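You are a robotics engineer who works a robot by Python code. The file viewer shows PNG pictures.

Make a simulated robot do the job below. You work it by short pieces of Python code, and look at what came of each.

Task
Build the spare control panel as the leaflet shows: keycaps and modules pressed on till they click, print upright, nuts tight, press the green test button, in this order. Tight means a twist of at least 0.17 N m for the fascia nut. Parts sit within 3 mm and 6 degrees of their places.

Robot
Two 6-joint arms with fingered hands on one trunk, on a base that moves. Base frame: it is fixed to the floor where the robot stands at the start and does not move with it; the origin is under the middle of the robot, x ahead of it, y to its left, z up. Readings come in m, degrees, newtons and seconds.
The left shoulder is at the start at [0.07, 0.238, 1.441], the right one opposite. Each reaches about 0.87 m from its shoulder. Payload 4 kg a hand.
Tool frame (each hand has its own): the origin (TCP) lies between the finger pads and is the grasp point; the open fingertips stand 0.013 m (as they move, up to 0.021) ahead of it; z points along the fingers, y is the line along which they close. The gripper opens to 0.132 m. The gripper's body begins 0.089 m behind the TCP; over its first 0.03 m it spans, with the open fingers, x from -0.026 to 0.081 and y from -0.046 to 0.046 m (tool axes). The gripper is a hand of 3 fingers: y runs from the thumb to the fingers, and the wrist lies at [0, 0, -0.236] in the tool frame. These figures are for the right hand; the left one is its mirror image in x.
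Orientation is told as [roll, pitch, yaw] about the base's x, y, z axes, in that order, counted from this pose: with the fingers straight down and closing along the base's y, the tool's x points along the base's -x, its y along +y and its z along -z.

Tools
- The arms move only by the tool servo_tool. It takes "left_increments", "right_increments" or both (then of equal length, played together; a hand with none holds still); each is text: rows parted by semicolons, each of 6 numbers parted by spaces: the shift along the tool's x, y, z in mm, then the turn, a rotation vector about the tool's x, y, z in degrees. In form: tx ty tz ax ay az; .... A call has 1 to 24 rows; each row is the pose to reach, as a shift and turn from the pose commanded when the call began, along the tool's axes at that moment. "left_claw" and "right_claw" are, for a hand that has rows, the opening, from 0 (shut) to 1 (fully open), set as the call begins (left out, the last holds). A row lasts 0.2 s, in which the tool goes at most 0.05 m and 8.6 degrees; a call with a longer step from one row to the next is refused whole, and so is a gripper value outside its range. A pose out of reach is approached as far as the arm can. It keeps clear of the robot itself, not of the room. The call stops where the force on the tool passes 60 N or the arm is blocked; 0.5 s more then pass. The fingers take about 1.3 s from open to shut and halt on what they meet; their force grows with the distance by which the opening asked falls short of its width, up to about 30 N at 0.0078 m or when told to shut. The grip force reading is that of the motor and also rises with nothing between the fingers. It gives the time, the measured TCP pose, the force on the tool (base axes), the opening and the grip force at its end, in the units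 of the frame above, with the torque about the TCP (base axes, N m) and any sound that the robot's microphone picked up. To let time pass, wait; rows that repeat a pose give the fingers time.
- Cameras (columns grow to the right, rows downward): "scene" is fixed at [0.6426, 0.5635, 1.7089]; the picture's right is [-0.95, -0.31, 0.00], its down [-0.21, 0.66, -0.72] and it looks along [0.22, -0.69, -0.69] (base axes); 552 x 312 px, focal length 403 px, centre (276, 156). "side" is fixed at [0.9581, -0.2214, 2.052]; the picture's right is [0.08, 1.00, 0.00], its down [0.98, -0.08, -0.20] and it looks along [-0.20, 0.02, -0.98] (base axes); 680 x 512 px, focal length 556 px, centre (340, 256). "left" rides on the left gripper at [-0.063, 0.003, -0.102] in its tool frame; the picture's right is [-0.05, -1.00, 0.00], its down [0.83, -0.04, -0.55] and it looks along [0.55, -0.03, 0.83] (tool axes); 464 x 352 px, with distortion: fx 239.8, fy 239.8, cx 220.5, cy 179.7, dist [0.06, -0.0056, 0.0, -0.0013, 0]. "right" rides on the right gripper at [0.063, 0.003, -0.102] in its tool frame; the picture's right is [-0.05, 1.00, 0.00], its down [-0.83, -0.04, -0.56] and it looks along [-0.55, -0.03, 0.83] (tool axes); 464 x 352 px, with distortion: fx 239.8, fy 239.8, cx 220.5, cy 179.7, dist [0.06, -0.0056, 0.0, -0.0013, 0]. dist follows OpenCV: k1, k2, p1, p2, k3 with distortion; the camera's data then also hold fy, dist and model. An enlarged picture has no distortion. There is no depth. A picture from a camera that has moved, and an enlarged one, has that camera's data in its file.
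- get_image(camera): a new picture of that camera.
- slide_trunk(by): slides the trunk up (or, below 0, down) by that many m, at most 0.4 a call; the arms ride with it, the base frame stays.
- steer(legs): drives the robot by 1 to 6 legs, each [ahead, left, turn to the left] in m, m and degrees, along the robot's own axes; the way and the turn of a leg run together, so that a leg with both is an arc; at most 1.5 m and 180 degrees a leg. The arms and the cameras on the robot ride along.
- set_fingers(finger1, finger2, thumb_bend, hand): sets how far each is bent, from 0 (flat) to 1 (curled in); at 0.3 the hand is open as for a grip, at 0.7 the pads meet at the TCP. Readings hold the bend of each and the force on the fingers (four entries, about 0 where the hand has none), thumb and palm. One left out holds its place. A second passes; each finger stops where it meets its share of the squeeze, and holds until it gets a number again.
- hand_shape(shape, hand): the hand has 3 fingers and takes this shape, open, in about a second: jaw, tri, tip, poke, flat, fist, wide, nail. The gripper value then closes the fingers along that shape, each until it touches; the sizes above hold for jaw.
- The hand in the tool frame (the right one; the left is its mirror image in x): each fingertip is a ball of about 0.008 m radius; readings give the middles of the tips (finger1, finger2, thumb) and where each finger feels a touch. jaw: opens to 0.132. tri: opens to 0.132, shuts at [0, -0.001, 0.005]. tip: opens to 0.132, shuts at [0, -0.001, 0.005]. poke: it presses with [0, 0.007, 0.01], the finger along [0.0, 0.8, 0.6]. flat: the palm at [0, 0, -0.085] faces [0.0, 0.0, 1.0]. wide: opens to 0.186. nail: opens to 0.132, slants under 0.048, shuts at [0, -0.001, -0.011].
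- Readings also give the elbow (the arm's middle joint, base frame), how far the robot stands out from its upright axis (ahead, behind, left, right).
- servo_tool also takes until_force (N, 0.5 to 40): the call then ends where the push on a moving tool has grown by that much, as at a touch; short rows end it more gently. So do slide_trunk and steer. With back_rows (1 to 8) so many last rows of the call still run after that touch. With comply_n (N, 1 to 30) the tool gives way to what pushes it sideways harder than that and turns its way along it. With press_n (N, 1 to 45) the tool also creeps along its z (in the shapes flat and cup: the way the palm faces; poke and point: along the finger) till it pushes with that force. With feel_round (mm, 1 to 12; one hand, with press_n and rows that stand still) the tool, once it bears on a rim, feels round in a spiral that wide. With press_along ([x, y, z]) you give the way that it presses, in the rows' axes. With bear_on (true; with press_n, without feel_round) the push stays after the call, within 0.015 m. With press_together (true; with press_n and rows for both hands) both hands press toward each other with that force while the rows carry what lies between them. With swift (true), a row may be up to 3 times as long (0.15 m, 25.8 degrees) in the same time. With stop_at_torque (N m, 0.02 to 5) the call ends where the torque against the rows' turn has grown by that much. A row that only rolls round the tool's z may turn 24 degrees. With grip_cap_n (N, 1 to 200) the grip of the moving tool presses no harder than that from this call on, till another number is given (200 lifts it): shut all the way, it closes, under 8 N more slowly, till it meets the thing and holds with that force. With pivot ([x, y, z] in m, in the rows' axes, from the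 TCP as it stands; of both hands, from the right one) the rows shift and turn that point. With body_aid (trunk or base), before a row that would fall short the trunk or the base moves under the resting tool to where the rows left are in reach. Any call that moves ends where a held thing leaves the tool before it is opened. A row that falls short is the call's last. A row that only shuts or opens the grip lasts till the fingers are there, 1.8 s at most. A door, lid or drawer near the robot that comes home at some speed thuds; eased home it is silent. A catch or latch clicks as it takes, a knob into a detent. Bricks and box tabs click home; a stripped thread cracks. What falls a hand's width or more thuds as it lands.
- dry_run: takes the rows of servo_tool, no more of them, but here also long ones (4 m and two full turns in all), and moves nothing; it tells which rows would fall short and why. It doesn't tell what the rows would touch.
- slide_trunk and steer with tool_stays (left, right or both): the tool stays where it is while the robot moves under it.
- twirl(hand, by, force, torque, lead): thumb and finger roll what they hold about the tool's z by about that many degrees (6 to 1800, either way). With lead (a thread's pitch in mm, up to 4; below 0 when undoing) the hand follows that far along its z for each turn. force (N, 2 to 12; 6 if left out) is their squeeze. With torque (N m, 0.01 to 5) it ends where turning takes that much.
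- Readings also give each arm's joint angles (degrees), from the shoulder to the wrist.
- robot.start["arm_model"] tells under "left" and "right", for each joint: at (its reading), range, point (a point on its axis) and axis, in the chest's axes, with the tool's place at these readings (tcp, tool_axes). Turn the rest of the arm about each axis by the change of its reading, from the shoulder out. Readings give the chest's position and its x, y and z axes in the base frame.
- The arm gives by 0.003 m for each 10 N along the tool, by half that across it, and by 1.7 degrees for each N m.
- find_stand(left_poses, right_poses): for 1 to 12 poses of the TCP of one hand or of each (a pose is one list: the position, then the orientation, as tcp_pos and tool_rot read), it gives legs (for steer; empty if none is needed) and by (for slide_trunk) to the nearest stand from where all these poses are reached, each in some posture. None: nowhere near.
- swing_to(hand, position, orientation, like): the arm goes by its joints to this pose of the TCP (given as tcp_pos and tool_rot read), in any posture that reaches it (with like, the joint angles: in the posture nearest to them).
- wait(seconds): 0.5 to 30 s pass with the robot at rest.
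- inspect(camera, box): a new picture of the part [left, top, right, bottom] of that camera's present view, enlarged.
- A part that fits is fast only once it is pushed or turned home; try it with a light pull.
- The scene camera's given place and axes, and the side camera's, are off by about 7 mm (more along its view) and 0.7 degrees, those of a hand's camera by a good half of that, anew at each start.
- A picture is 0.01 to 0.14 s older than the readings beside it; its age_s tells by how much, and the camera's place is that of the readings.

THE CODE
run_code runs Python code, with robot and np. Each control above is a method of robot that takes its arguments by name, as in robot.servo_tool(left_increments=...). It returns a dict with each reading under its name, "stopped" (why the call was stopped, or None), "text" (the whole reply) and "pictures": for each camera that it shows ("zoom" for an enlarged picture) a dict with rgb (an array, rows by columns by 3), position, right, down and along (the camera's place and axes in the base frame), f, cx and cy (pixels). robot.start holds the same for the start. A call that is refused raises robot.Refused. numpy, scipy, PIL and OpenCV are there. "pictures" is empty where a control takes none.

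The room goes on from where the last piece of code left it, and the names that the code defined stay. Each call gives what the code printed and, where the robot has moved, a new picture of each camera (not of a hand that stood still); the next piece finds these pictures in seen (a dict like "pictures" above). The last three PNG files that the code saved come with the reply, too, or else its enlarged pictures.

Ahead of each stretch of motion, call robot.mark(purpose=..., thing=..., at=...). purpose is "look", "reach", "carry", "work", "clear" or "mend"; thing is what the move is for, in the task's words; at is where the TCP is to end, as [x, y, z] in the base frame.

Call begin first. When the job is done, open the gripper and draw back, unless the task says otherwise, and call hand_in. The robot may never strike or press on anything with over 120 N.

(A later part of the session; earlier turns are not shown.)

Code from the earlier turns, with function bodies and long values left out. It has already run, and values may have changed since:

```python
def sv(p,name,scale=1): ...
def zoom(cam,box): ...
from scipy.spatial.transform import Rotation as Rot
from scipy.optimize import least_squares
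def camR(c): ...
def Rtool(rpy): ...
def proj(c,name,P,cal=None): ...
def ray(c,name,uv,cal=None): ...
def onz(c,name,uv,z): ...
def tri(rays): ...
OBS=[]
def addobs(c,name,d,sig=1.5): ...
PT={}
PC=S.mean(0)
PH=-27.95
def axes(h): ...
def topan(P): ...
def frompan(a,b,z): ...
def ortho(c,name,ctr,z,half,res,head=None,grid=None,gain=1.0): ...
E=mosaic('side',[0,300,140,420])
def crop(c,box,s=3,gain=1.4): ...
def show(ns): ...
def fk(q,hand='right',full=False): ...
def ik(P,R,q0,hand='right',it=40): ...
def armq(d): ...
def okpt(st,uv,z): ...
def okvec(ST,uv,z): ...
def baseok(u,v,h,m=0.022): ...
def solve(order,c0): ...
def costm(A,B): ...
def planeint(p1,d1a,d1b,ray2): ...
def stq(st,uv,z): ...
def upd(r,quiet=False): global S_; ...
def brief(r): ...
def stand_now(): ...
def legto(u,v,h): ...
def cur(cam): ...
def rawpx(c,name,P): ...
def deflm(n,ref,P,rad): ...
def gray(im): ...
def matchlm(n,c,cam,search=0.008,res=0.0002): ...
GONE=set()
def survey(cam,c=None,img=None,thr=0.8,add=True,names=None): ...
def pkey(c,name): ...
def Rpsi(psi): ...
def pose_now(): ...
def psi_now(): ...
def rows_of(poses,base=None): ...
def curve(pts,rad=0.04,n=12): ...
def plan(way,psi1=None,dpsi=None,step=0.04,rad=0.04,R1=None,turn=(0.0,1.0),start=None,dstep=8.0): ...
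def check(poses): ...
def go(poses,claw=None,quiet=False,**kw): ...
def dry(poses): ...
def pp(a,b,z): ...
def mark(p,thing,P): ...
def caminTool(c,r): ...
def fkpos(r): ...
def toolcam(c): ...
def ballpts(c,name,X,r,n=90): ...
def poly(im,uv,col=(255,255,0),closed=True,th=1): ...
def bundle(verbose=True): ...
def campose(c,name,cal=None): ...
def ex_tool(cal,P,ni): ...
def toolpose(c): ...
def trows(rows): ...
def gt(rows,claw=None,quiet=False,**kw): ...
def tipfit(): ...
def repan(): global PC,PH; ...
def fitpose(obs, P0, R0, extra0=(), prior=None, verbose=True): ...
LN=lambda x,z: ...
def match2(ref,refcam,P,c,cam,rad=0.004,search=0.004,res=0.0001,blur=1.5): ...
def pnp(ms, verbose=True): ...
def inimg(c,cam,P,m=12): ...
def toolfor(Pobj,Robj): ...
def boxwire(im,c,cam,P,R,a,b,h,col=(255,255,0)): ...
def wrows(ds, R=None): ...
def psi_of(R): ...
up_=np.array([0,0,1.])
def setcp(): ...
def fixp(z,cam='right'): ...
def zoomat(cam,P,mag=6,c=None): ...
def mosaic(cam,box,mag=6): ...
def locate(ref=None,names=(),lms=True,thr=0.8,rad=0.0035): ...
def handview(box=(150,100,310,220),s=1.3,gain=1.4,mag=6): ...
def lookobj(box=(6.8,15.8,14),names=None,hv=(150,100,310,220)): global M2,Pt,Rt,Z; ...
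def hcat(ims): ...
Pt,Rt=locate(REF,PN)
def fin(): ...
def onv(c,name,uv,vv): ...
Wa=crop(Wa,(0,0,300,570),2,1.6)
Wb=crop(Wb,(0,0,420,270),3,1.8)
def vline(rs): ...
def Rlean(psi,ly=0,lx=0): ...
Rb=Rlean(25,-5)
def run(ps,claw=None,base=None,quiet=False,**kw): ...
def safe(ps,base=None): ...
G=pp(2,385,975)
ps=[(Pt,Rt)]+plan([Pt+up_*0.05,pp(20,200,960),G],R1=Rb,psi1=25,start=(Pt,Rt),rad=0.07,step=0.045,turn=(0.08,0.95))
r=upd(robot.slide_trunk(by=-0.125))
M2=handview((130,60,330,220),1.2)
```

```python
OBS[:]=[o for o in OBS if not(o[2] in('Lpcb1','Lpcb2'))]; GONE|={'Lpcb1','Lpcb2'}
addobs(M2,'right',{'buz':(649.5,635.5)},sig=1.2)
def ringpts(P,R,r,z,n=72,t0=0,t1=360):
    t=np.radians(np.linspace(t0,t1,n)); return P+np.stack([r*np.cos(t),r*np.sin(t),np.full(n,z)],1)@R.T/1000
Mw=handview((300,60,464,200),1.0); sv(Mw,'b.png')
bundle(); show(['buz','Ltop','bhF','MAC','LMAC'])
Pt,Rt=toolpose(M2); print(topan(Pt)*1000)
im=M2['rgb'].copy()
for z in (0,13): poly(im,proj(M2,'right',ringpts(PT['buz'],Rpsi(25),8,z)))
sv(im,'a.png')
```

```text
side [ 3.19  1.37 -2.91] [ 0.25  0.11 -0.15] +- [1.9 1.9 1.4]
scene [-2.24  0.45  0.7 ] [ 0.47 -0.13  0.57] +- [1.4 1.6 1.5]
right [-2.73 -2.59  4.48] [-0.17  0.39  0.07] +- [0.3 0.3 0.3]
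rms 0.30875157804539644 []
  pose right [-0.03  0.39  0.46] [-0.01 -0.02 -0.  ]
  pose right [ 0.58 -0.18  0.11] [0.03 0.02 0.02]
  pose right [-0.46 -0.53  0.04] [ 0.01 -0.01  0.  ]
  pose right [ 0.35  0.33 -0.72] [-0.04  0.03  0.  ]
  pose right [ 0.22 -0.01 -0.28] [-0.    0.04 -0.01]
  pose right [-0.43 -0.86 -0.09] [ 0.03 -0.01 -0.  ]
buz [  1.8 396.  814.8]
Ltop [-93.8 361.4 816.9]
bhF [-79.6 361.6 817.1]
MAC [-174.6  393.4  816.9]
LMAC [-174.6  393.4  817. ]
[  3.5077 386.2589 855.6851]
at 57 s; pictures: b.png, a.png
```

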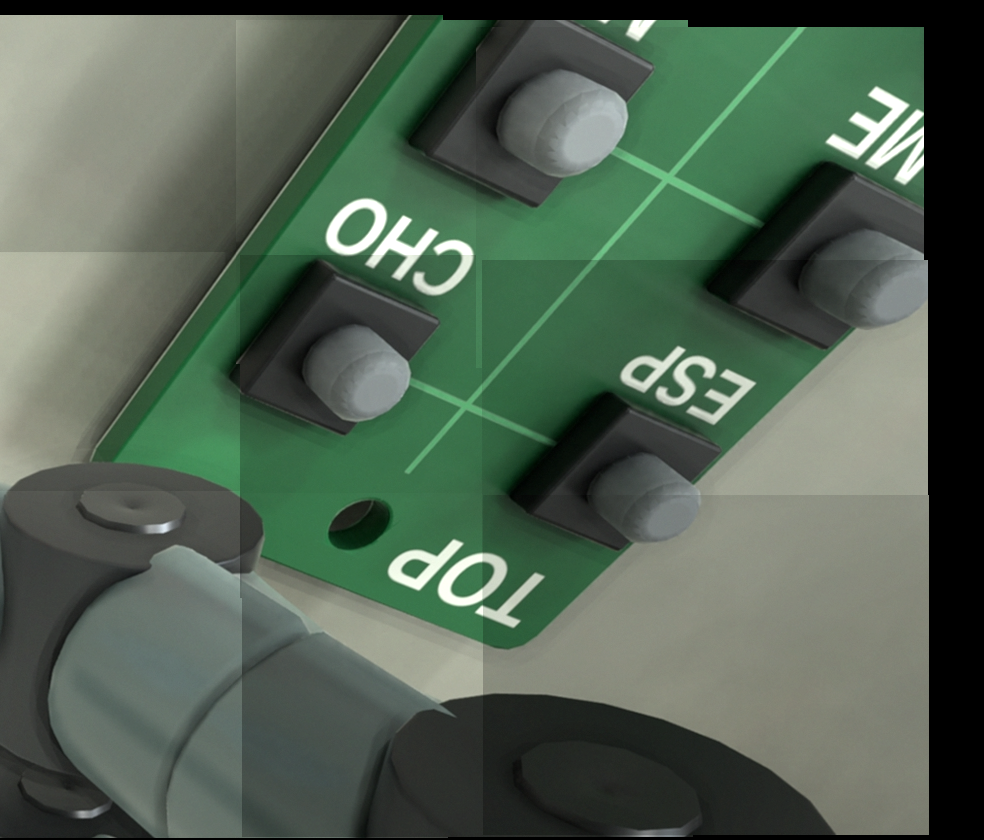

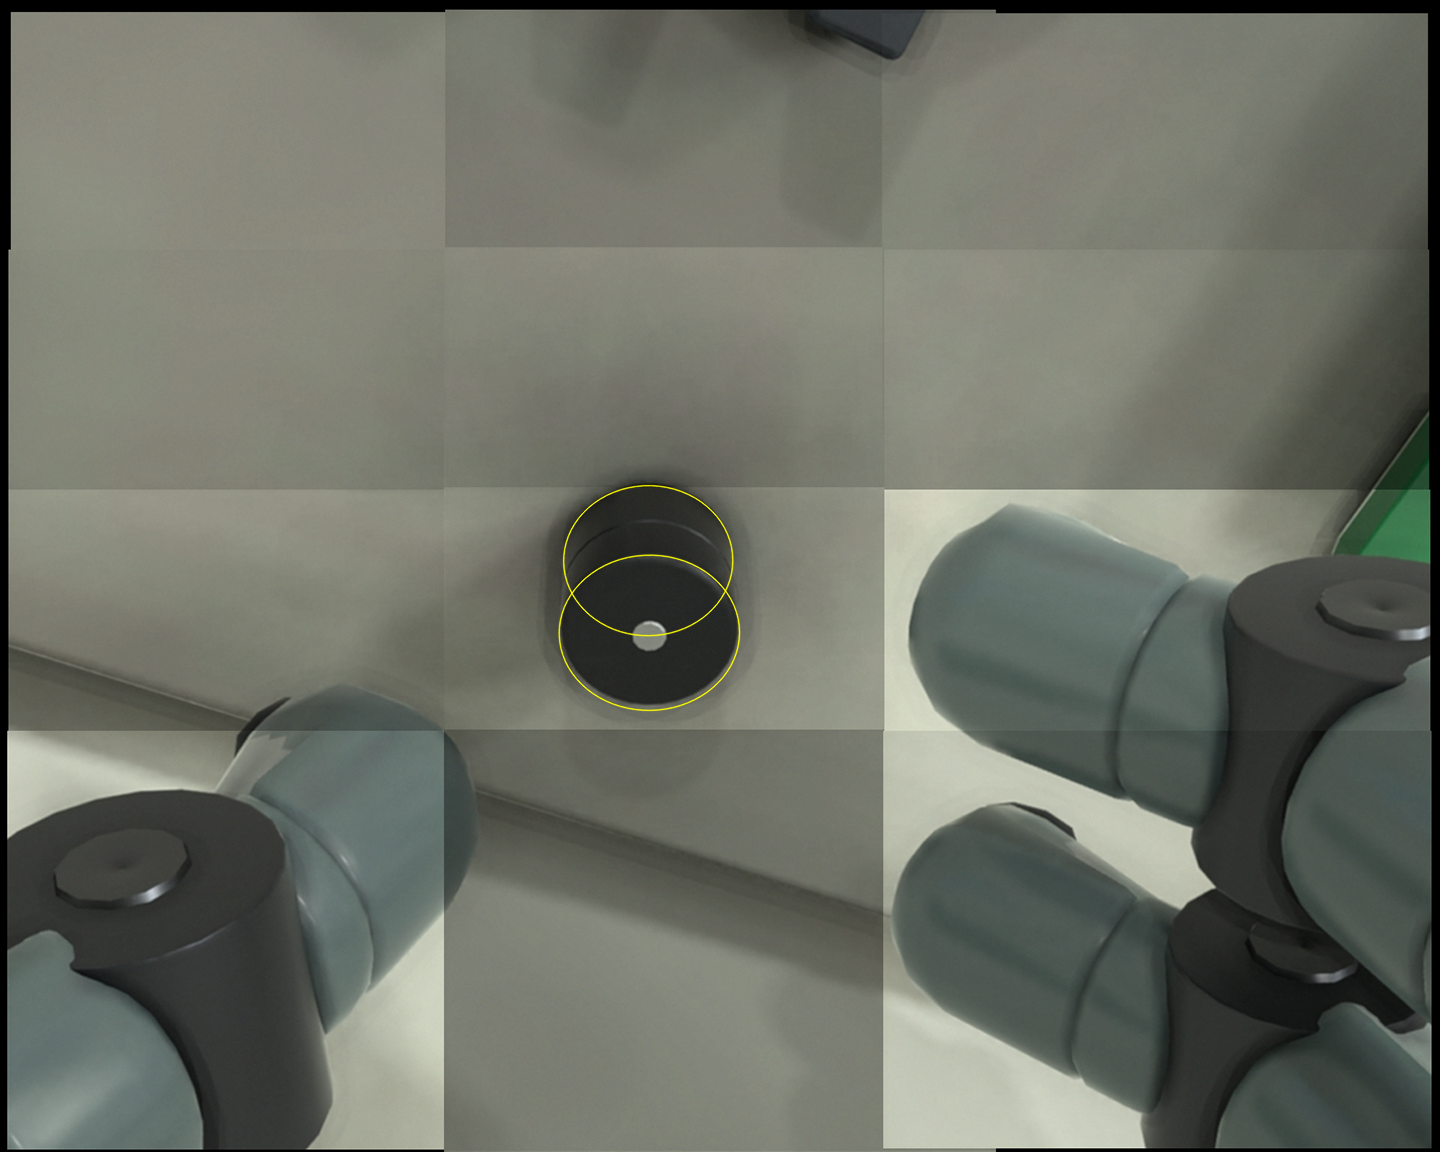

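```python
addobs(Mw,'right',{'bhF':(360,523),'xF':(467,404),'pCHO':(379,385),'pESP':(670,508),'pMIL':(594,139)},sig=2.5); bundle(False)
Pt,Rt=toolpose(M2); RB=M2; RBw=Mw
O=PT['buz']-up_*0.0033; G=O-Rb@np.array([0.3,2.5,4.6])/1000; print(topan(G)*1000)
ps=plan([G+up_*0.02,G+up_*0.0025],R1=Rb,start=(Pt,Rt),rad=0.01,step=0.014)
if safe(ps):
    r=run(ps)
    c=setcp(); ms=[]
    for X,ref in [(PT['buz'],RB),(PT['Ltop'],RBw),(PT['bhF'],RBw),(PT['xF'],RBw)]:
        z=zoomat('right',X,c=c,mag=4)
        if z is None: continue
        uv,s,off=match2(ref,'right',X,z,'right',rad=0.004); print(s)
        if s>0.85: ms.append((z,X,uv,0.15,'p'))
    Pt,Rt=pnp(ms); print(topan(Pt)*1000,'O in tool',(O-Pt)@Rt*1000)
    M2=handview((150,100,310,220),1.0); im=M2['rgb'].copy()
    for z in (0.4,13): poly(im,proj(M2,'right',ringpts(PT['buz'],Rpsi(25),7.9,z)))
    sv(im,'a.png')
```

```text
[  4.1653 397.0357 816.0256]
rows 4 ik err 0.0002 qmin [ 28.  37.   0.  46.  31. -85. -92.] qmax [ 32.  39.   0.  56.  34. -79. -88.] qend [ 32.  37.   0.  46.  31. -79. -92.]
t 58.0 stop None | pan [  5.3 396.  818. ] rpy [0.1, -4.9] psi 25.2 F [0.5, 0.6, -0.6] T [0.03, 0.0, 0.0] w 0.0285 gf 0.1 q [29.9, 37.3, 0.0, 48.3, 32.0, -80.1, -91.6] H 1.314
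   extra {"right joints allow a turn about the tool's z of": [260.0, -80.0]}
0.9966809
0.93941146
0.949582
0.7935293
pnp [-0.05  1.19  0.12] [-0.02 -0.   -0.01] p(0.0,0.0) p(-0.0,-0.0) p(-0.0,-0.0)
[  3.2462 396.0206 818.2987] O in tool [-0.0472  1.2283  6.9125]
at 58 s; pictures: scene, right, side, a.png
```

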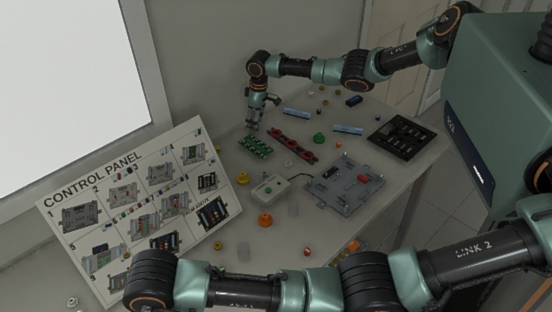

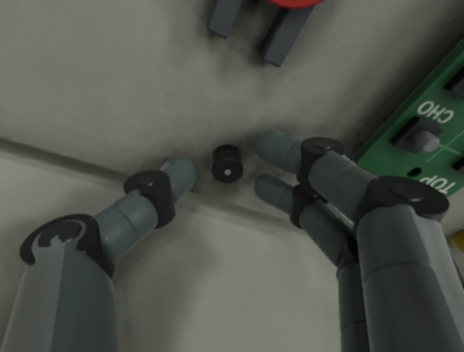

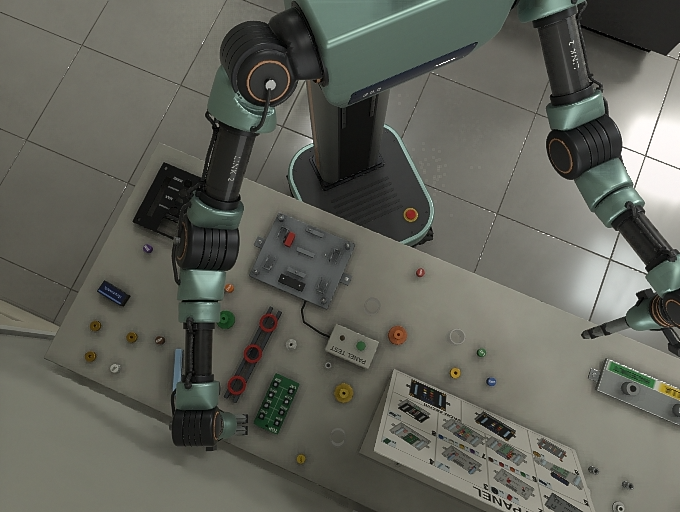

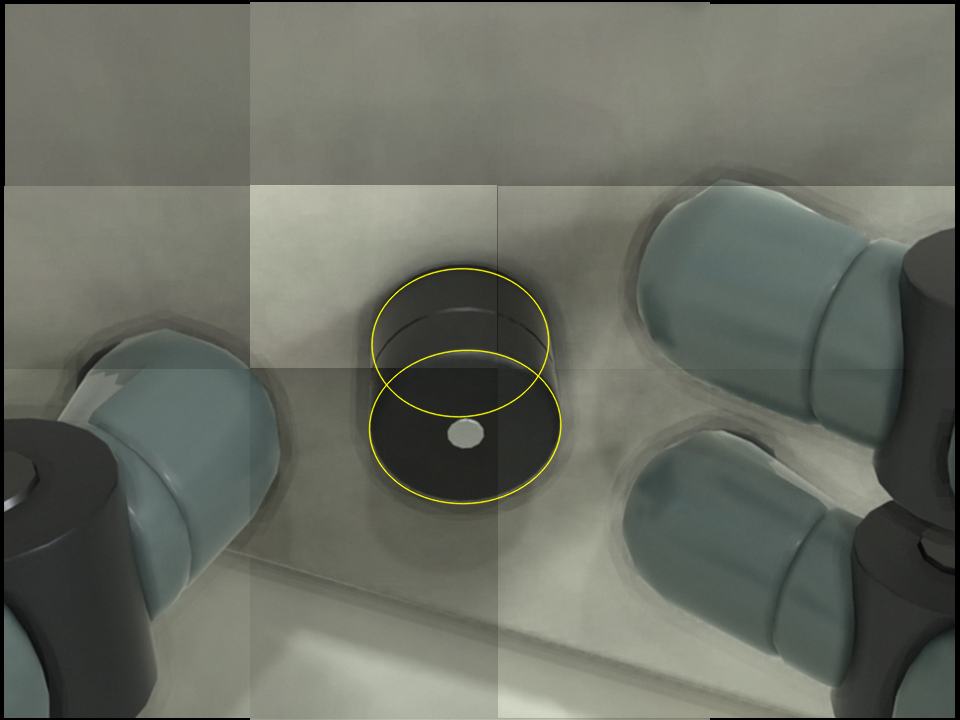

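```python
r=gt([(-0.35,-1.3,2.3)],quiet=True)
r=gt([(0,0,0)],claw=0.0,grip_cap_n=6); print(r['right_fingertips'],r['right_finger forces'])
setcp(); M0=handview((170,120,290,210),1.3); sv(M0,'a.png')
```

```text
t 60.3 stop None | pan [  7.1 397.4 816.7] rpy [0.1, -4.9] psi 25.1 F [0.1, 0.1, -0.1] T [0.0, 0.01, 0.0] w 0.006 gf 4.7 q [30.4, 37.2, 0.0, 47.2, 31.9, -79.5, -92.1] H 1.314
   extra {'left_mean force': [0.05, -0.09, 0.15], 'right_mean force': [0.18, 0.04, 0.03], 'right_touch': [[0.0074, 0.0091, 0.0061], [-0.0067, 0.0058, 0.0052], [0.0011, -0.0037, 0.0044]], "right joints allow a turn about the tool's z of": [260.0, -80.0]}
[[0.0123, 0.0128, 0.006], [-0.0125, 0.006, 0.0045], [0.0, -0.0108, 0.0026]] [3.4, 0.5, 0.0, 0.0, 3.3, 0.0]
at 60 s; pictures: scene, right, side, a.png
```

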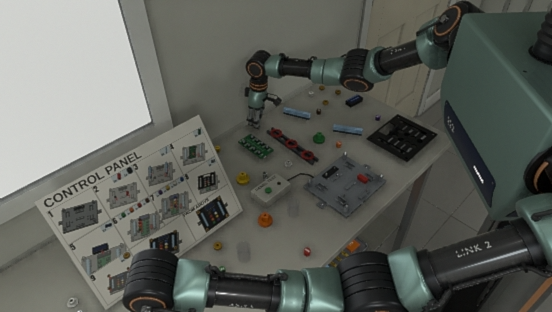

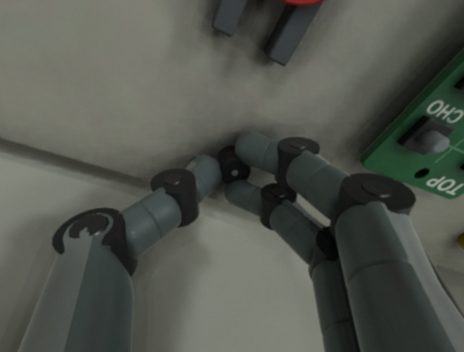

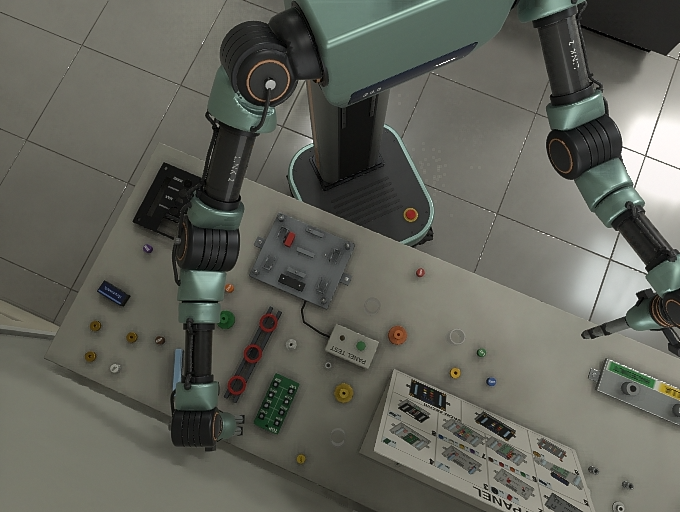

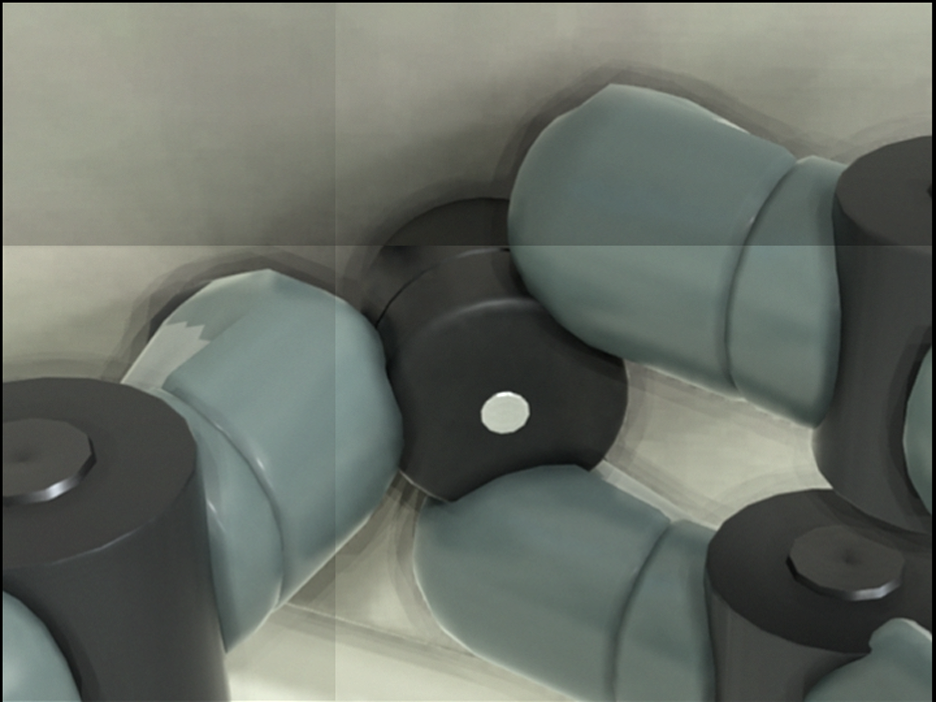

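```python
r=upd(robot.wait(seconds=0.6)); print(r['right_fingertips'],r['right_finger forces'])
setcp(); M0=handview((170,120,290,210),1.3,gain=2.0); 
Z=zoomat('scene',PT['buz']); Z=crop(Z,(200,90,360,230),6,2.0); sv(hcat([M0['rgb'],Z['rgb']]),'a.png')
```

```text
t 60.9 stop None | pan [  7.1 397.4 816.6] rpy [0.1, -4.9] psi 25.1 F [0.5, 0.2, 0.0] T [0.02, 0.0, 0.0] w 0.0059 gf 3.2 q [30.4, 37.2, 0.0, 47.2, 31.9, -79.5, -92.1] H 1.314
   extra {'left_mean force': [-0.24, -0.35, -0.02], 'right_mean force': [-0.3, -0.11, 0.33], 'right_touch': [[0.007, 0.0081, 0.0058], [-0.0065, 0.0059, 0.005], [0.0012, -0.0043, 0.0041]]}
[[0.0123, 0.0128, 0.006], [-0.0119, 0.0069, 0.0048], [0.0001, -0.011, 0.0038]] [2.6, 0.4, 0.1, 0.0, 2.6, 0.0]
at 61 s; pictures: scene, side, a.png
```

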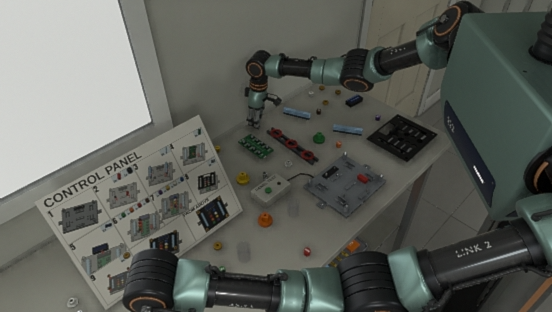

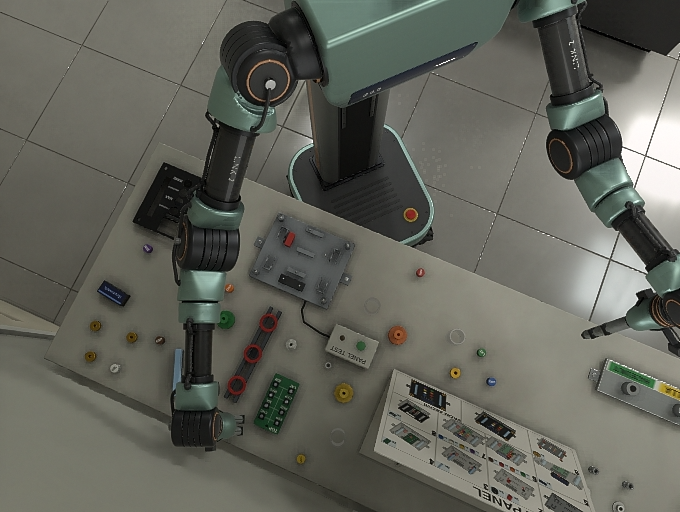

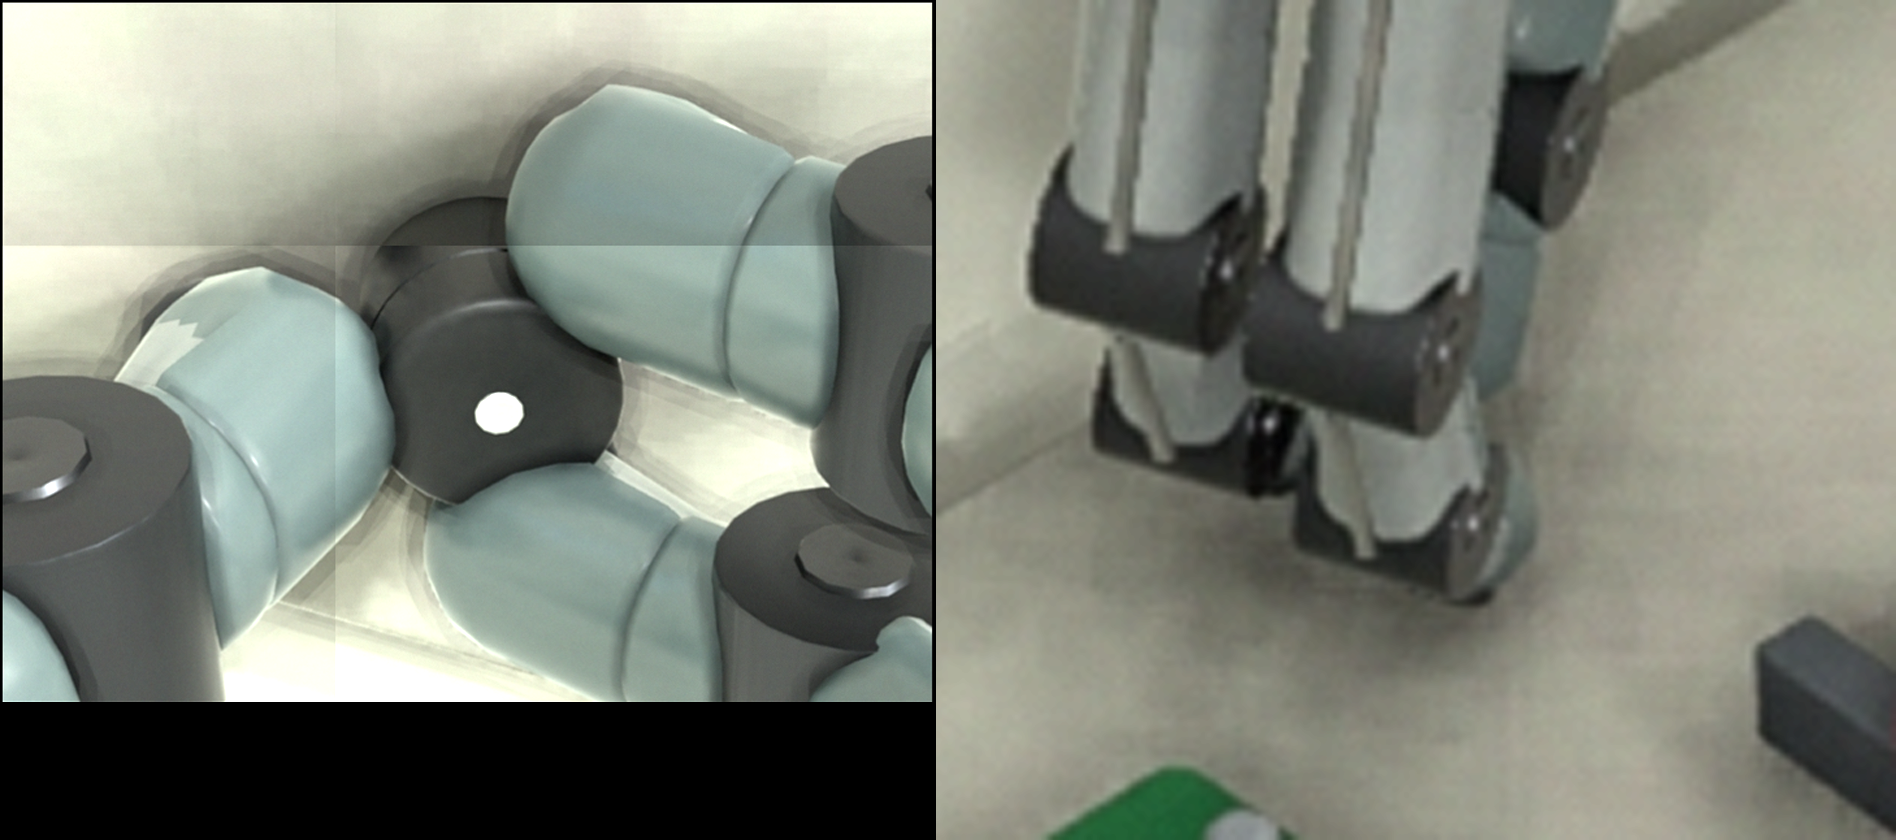

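```python
Pt,Rt=pose_now(); v_,u_=axes(PH)
ps=plan([Pt+up_*0.022,Pt+up_*0.045-v_*0.05],start=(Pt,Rt),rad=0.015,step=0.02)
mark('carry','black module',pp(-44,-30,830))
r=run(ps); print(r['right_fingertips'],r['right_finger forces'])
setcp(); M1=handview((170,120,290,210),1.3,gain=2.0); sv(hcat([M0['rgb'],M1['rgb']]),'a.png')
```

```text
t 62.4 stop None | pan [  6.9 347.  862.4] rpy [-0.2, -5.1] psi 25.1 F [0.7, -0.3, -1.1] T [0.06, 0.01, -0.03] w 0.0053 gf 4.3 q [15.2, 43.7, 0.0, 74.8, 40.7, -88.9, -78.2] H 1.314
   extra {'right_touch': [[0.0072, 0.0076, 0.0066], [-0.0067, 0.0051, 0.0048], [0.0004, -0.0042, 0.0056]], "right joints allow a turn about the tool's z of": [250.0, -90.0]}
[[0.0124, 0.0117, 0.0052], [-0.0119, 0.0062, 0.0042], [0.0001, -0.011, 0.0038]] [3.3, 0.7, 0.0, 0.1, 3.5, 0.1]
at 62 s; pictures: scene, right, side, a.png
```

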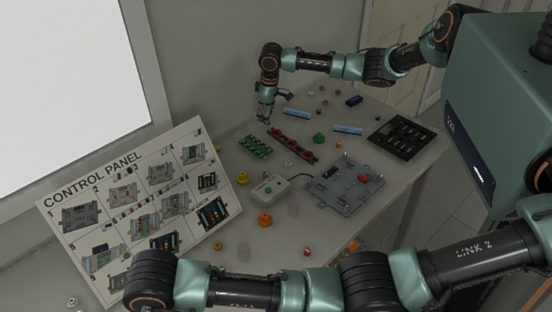

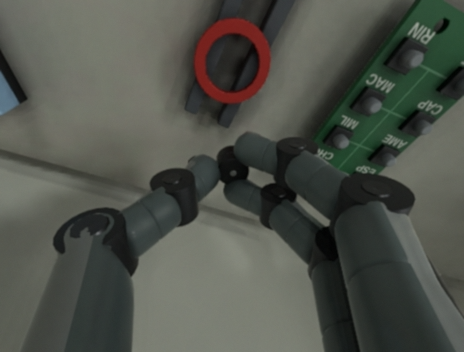

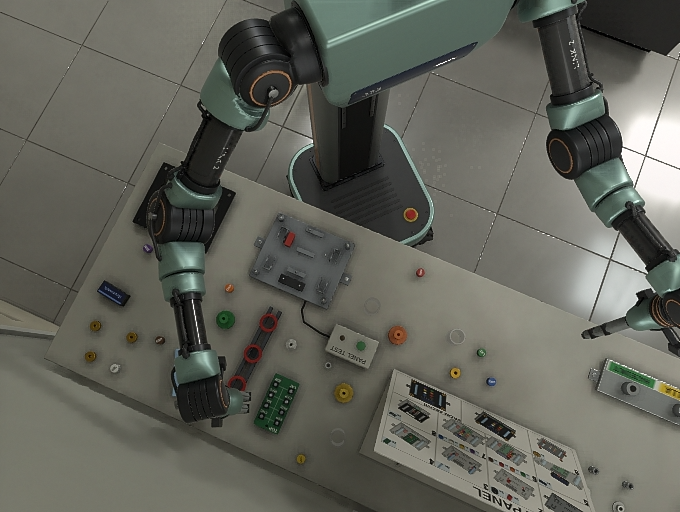

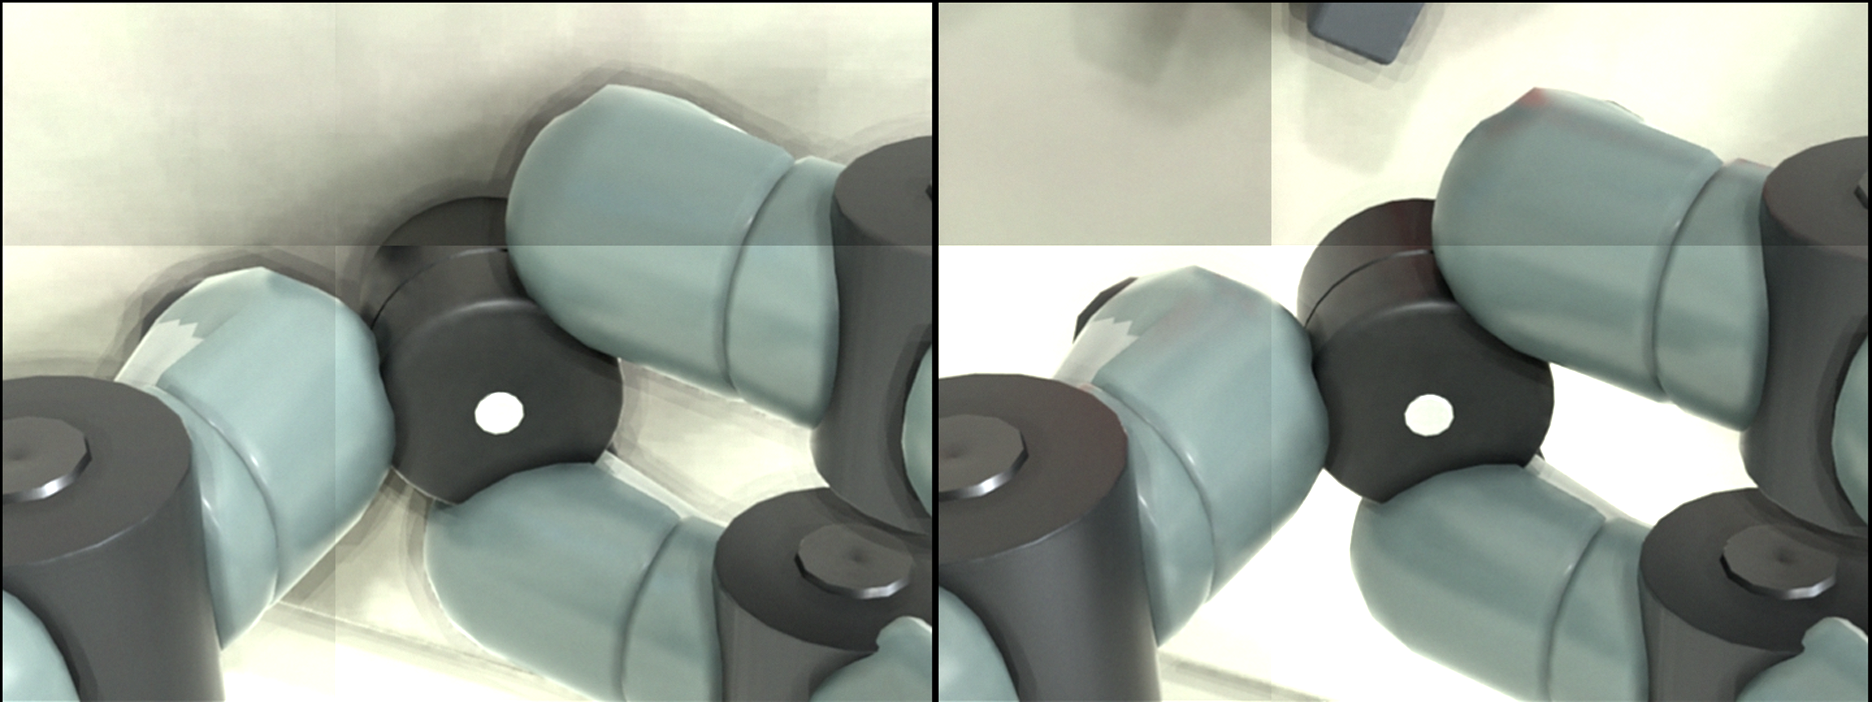

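```python
GONE|={'buz'}
r=upd(robot.slide_trunk(by=0.125),True)
Pt,Rt=pose_now(); Rb=Rlean(21,-5)
G=pp(-44,-30,822)-Rb@np.array([0.8,4.2,4.6])/1000+up_*0.028+(Pt-Pt)+np.array([0.002,-0.001,0.001])
ps=plan([pp(-25,110,935),G+up_*0.03,G],R1=Rb,psi1=21,start=(Pt,Rt),rad=0.08,step=0.045)
if safe(ps):
    r=run(ps); print(r['right_fingertips'],r['right_finger forces'])
    setcp(); M=mosaic('right',[20,10,444,300],mag=4); M=crop(M,(0,0,1696,1160),1,1.3); sv(M,'a.png')
    M1=handview((170,105,290,210),1.6,gain=1.6); sv(M1,'b.png')
```

```text
rows 11 ik err 0.0001 qmin [-29.  -2.   0.  79.  -4. -92. -75.] qmax [ 12.  44.   0. 120.  42. -81. -54.] qend [-29.  -2.   0. 114.  -4. -81. -64.]
t 67.7 stop None | pan [-41.3 -25.3 856.6] rpy [0.1, -5.0] psi 21.1 F [0.9, -1.1, -0.1] T [0.01, 0.0, -0.04] w 0.0046 gf 4.1 q [-29.0, -2.2, 0.0, 114.8, -4.1, -81.1, -64.2] H 1.4403
   extra {'right_touch': [[0.007, 0.0077, 0.0054], [-0.007, 0.0051, 0.0065], [-0.0009, -0.004, 0.0056]], "right joints allow a turn about the tool's z of": [230.0, -100.0]}
[[0.0124, 0.0117, 0.0052], [-0.0119, 0.0062, 0.0042], [0.0001, -0.011, 0.0038]] [3.4, 1.1, 0.0, 0.0, 3.0, 0.0]
at 68 s; pictures: scene, right, left, side, a.png, b.png
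```

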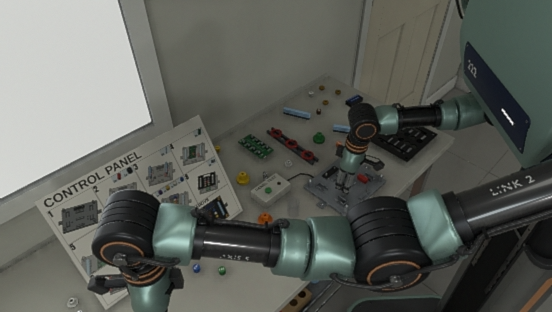

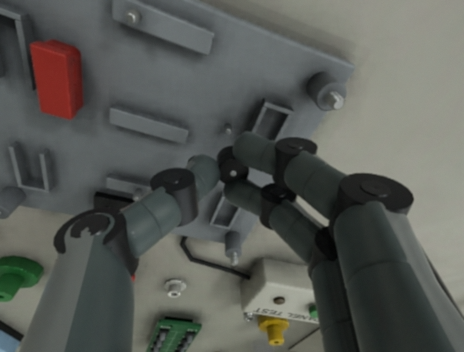

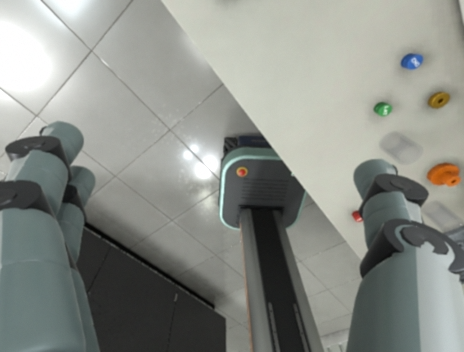

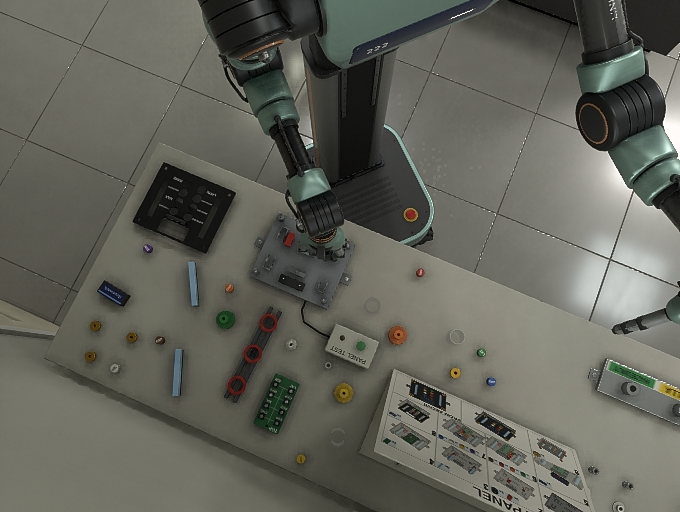

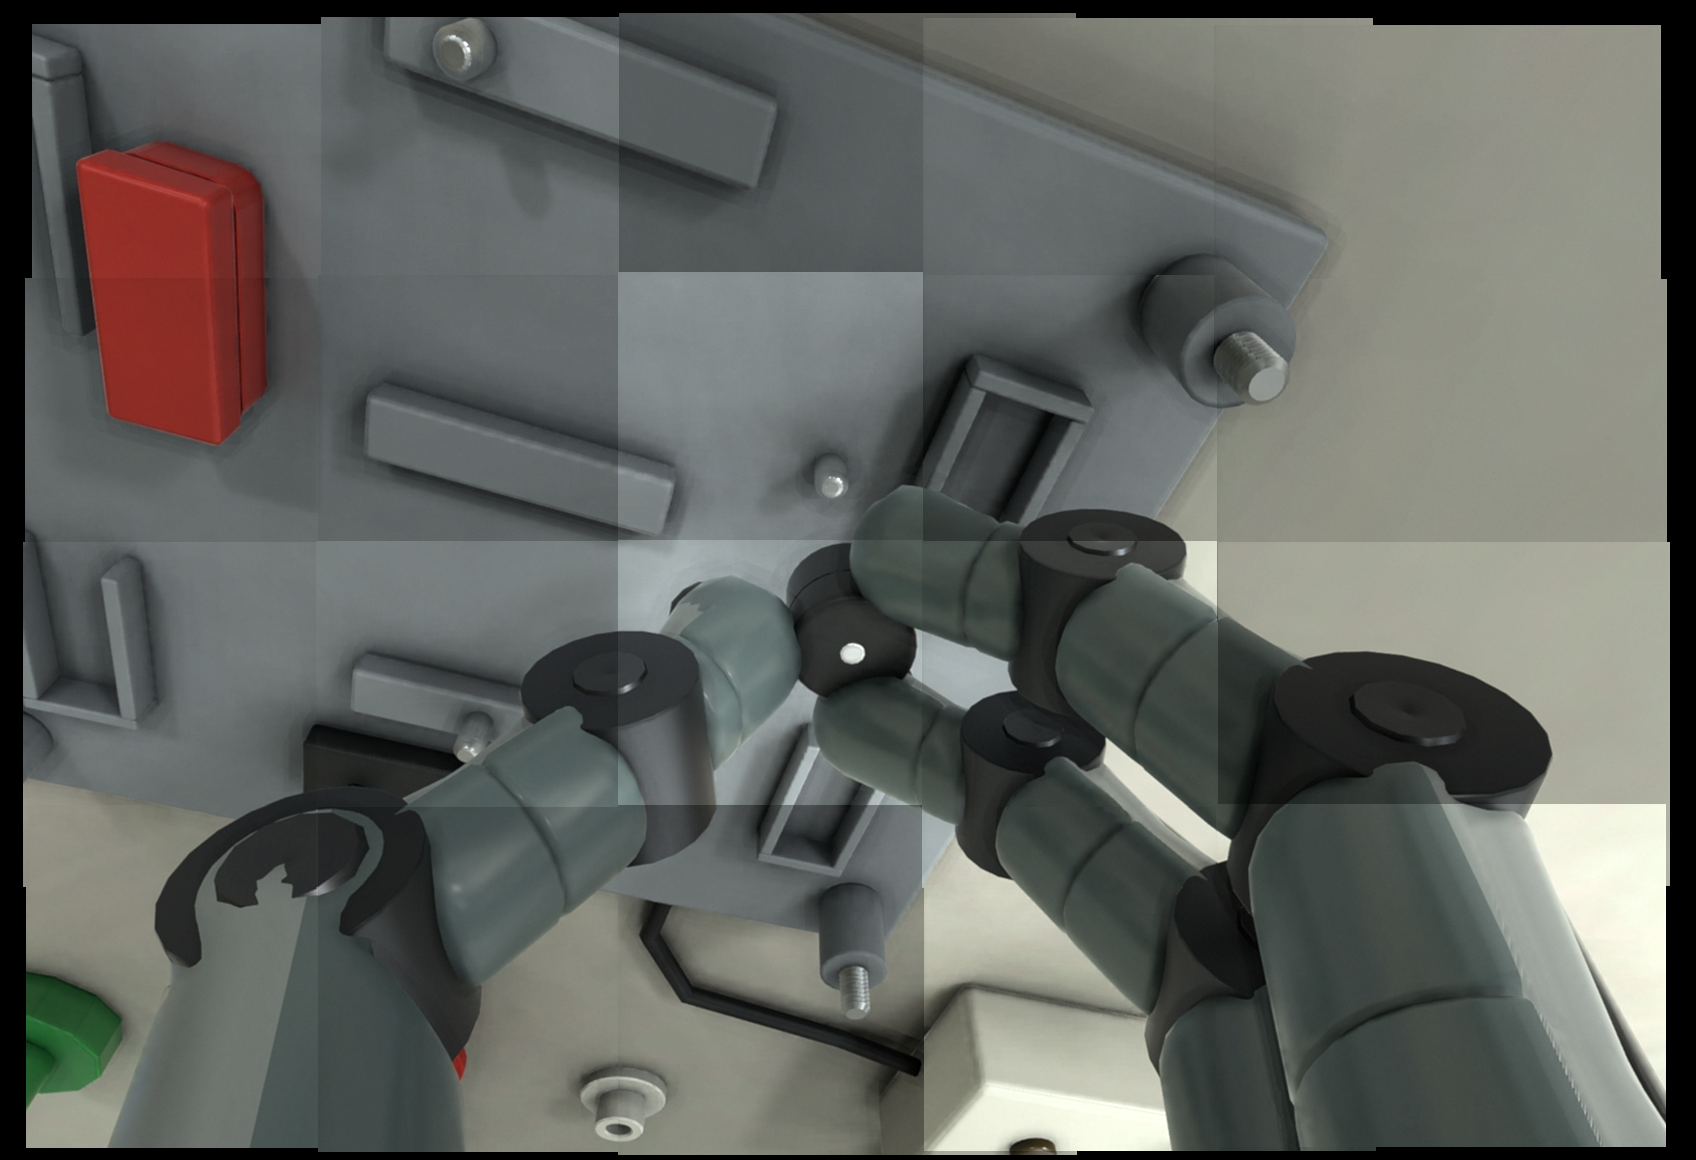

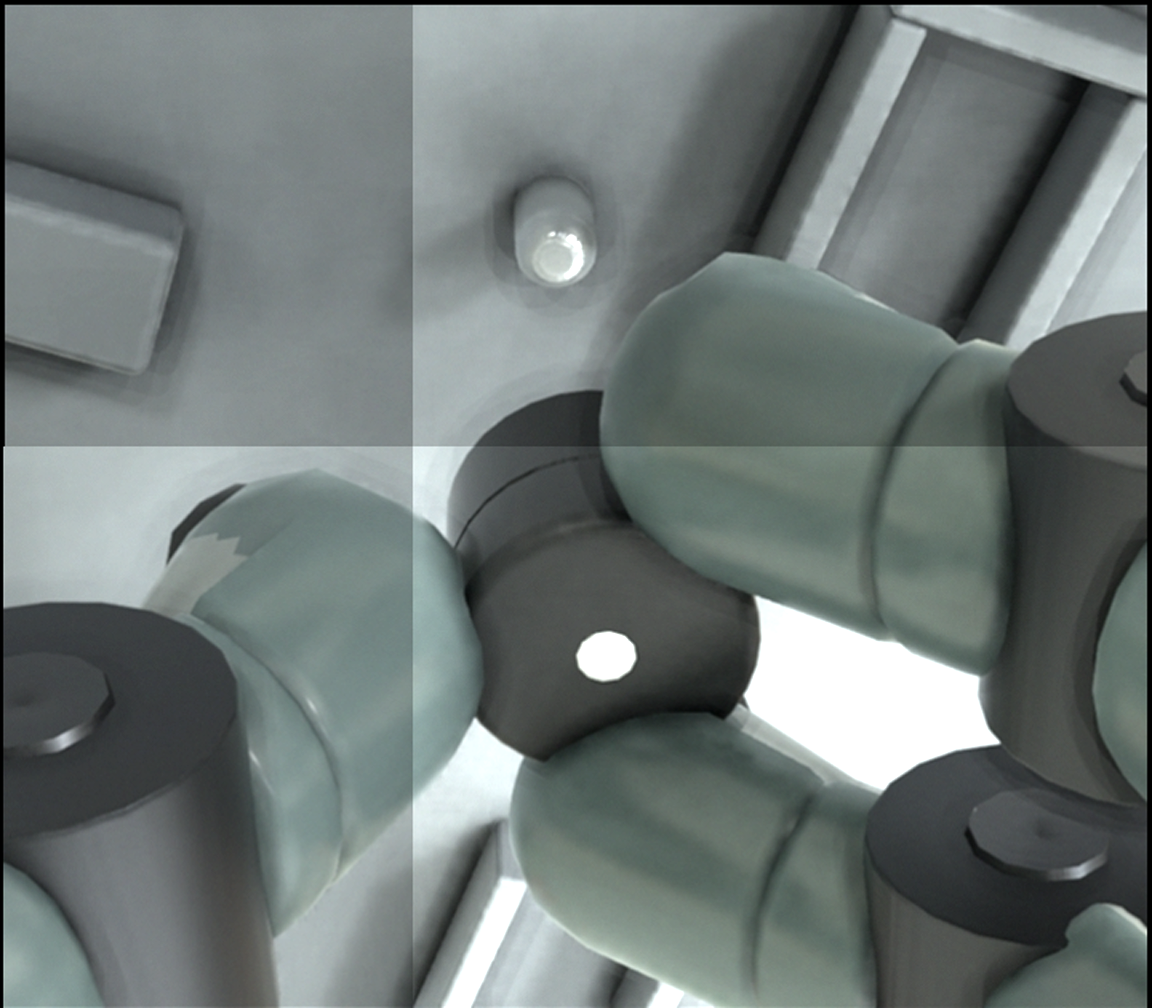

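```python
addobs(M,'right',{'pcbN':(455,50),'pcbF':(466,752),'stNL':(1267,384),'stFL':(855,1013),'midR':(368,400),'midL':(672,480),'uNLo':(1093,409),'uFLi':(759,859),'uFLo':(841,874),'uFRi':(136,725),'dbNR':(306,743),'wk':(620,1130)},sig=2)
addobs(M1,'right',{'buzp':(555,259)},sig=2)
bundle(); show(['buzp','stNL','stFL','pcbN','pcbF','uNLi','uNLo','uFLi','uFLo','uFRi','uFRo','uNRi','midL'])
REFA=M
def fitring(c,pts,P0,R0,prior=(5,5,5,8,8),dots=(),cam='right',verbose=True):
    # pts: (uv, radius, z) in mm, object frame with z down from its top
    ry=[ray(c,cam,p[0]) for p in pts]; rd=[ray(c,cam,p[0]) for p in dots]
    def mk(x): return P0+R0@x[:3]/1000,R0@Rot.from_rotvec([x[3],x[4],0],degrees=True).as_matrix()
    def hit(P,R,p,d,z):
        p=(p-P)@R*1000; d=d@R; return (p+d*(z-p[2])/d[2])[:2]
    def f(x):
        P,R=mk(x); r=[(np.linalg.norm(hit(P,R,p,d,q[2]))-q[1])/0.1 for q,(p,d) in zip(pts,ry)]
        for q,(p,d) in zip(dots,rd): r+=list((hit(P,R,p,d,q[2])-q[1])/0.08)
        return np.r_[r,x/np.array(prior,float)]
    s=least_squares(f,np.zeros(5),loss='soft_l1',f_scale=2); sg=np.sqrt(np.diag(np.linalg.inv(s.jac.T@s.jac)))
    if verbose: print('ring',np.round(s.x,2),'+-',np.round(sg,2),'res',np.round(s.fun[:-5],1) if len(s.fun)<25 else 'rms %.2f n %d'%(np.sqrt(np.mean(s.fun[:-5]**2)),len(pts)))
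    return mk(s.x)
Pt,Rt=toolpose(M1)
pts=[(uv,7.9,0.3) for uv in [(760,640),(745,693),(545,762),(490,728)]]+[(uv,8.0,12.8) for uv in [(449,510),(470,445),(530,403),(600,391)]]
Po,Ro=fitring(M1,pts,Pt+Rt@np.array([0.7,4,1.6])/1000,Rpsi(21),prior=(3,3,0.6,8,8),dots=[((606,656),(0,0),-0.4)])
hp=Rt.T@(Po-Pt); hR=Rt.T@Ro; bot=Po+Ro@np.array([0,0,0.0128]); print('in hand',hp*1000,'bottom',topan(bot)*1000)
```

```text
side [ 2.97  1.29 -3.03] [ 0.25  0.12 -0.15] +- [1.9 1.8 1.3]
scene [-2.19 -0.    0.59] [ 0.45 -0.13  0.57] +- [1.4 1.5 1.4]
right [-2.74 -2.6   4.48] [-0.17  0.4   0.09] +- [0.3 0.3 0.3]
rms 0.33903435761622575 []
  pose right [ 0.61 -0.19  0.1 ] [0.03 0.02 0.02]
  pose right [-0.43 -0.55  0.03] [ 0.01 -0.01  0.  ]
  pose right [ 0.31  0.31 -0.77] [-0.05  0.03  0.  ]
  pose right [ 0.26  0.04 -0.28] [-0.    0.04 -0.01]
  pose right [-0.45 -0.76 -0.28] [ 0.03 -0.01  0.01]
  pose right [-0.16 -0.25  0.48] [ 0.02 -0.01 -0.01]
buzp [-44.3 -29.9 819.4]
stNL [-83.7 -67.8 839.5]
stFL [-83.5  67.9 839.8]
pcbN [ 11.7 -69.2 826.9]
pcbF [ -0.3  32.9 826.9]
uNLi [-57.6 -52.8 820.2]
uNLo [-75.  -52.8 819.7]
uFLi [-58.   52.5 819.6]
uFLo [-75.3  52.4 819.1]
uFRi [ 57.   52.6 818.6]
uFRo [ 74.2  52.3 819.5]
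uNRi [ 56.9 -52.6 819.2]
midL [-21.8 -22.9 818. ]
ring [-0.66 -0.08  0.5   0.35 -1.8 ] +- [0.32 0.07 0.39 0.61 0.78] res [-0.3  0.   0.3 -1.5 -0.7  1.8  0.  -1.2 -0.1 -0.1]
in hand [0.0896 3.9156 2.1538] bottom [-47.0371 -26.0621 841.048 ]
at 68 s; pictures: none, as the robot has not moved
```

```python
PNA=['pcbN','pcbF','stNL','midR','uNLo','stFL','uFRi']
r=gt(wrows([(1.5,-2,-9),(2.7,-3.8,-16),(2.7,-3.8,-18)],Rt))
Pt,Rt=locate(REFA,PNA,lms=False); bot=Pt+Rt@hp+Rt@hR@np.array([0,0,0.0128]); print('bottom',topan(bot)*1000)
M1=handview((170,105,290,210),1.2,gain=1.6); im=M1['rgb'].copy()
for z in (0.3,12.8): poly(im,proj(M1,'right',ringpts(Pt+Rt@hp,Rt@hR,7.95,z)))
sv(im,'a.png')
```

```text
t 68.6 stop None | pan [-36.8 -28.6 837.4] rpy [0.1, -5.0] psi 21.1 F [-0.3, 0.3, -0.4] T [0.02, 0.0, 0.03] w 0.0046 gf 3.9 q [-29.2, -1.9, 0.0, 111.7, -3.9, -77.8, -63.9] H 1.4403
   extra {'right_touch': [[0.0071, 0.0068, 0.0061], [-0.0067, 0.0047, 0.0061], [-0.0001, -0.0035, 0.0049]], "right joints allow a turn about the tool's z of": [230.0, -100.0]}
pnp [-1.4   0.22  0.3 ] [-0.02  0.08  0.03] pcbN(-0.0,-0.0) stNL(-0.0,-0.0) midR(-0.0,0.1) stFL(0.0,0.1) uFRi(0.0,-0.2)
tool [-39.03 -28.37 838.18] psi 21.18 reading [-36.8 -28.6 837.4]
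bottom [-42.774  -29.2895 823.2376]
at 69 s; pictures: scene, right, side, z.png, a.png
```

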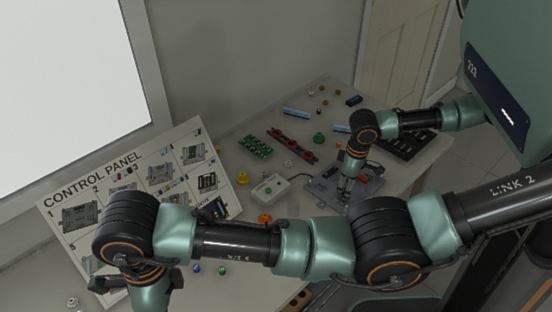

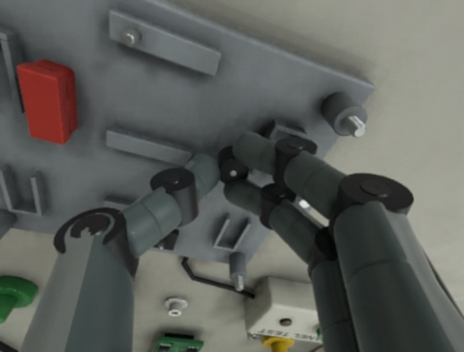

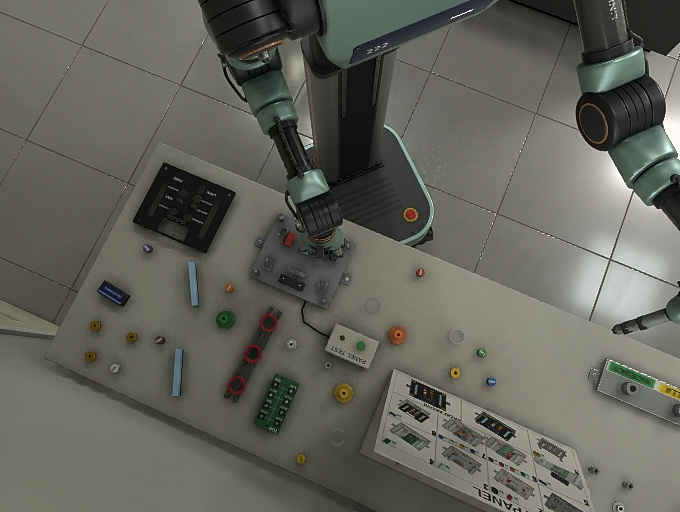

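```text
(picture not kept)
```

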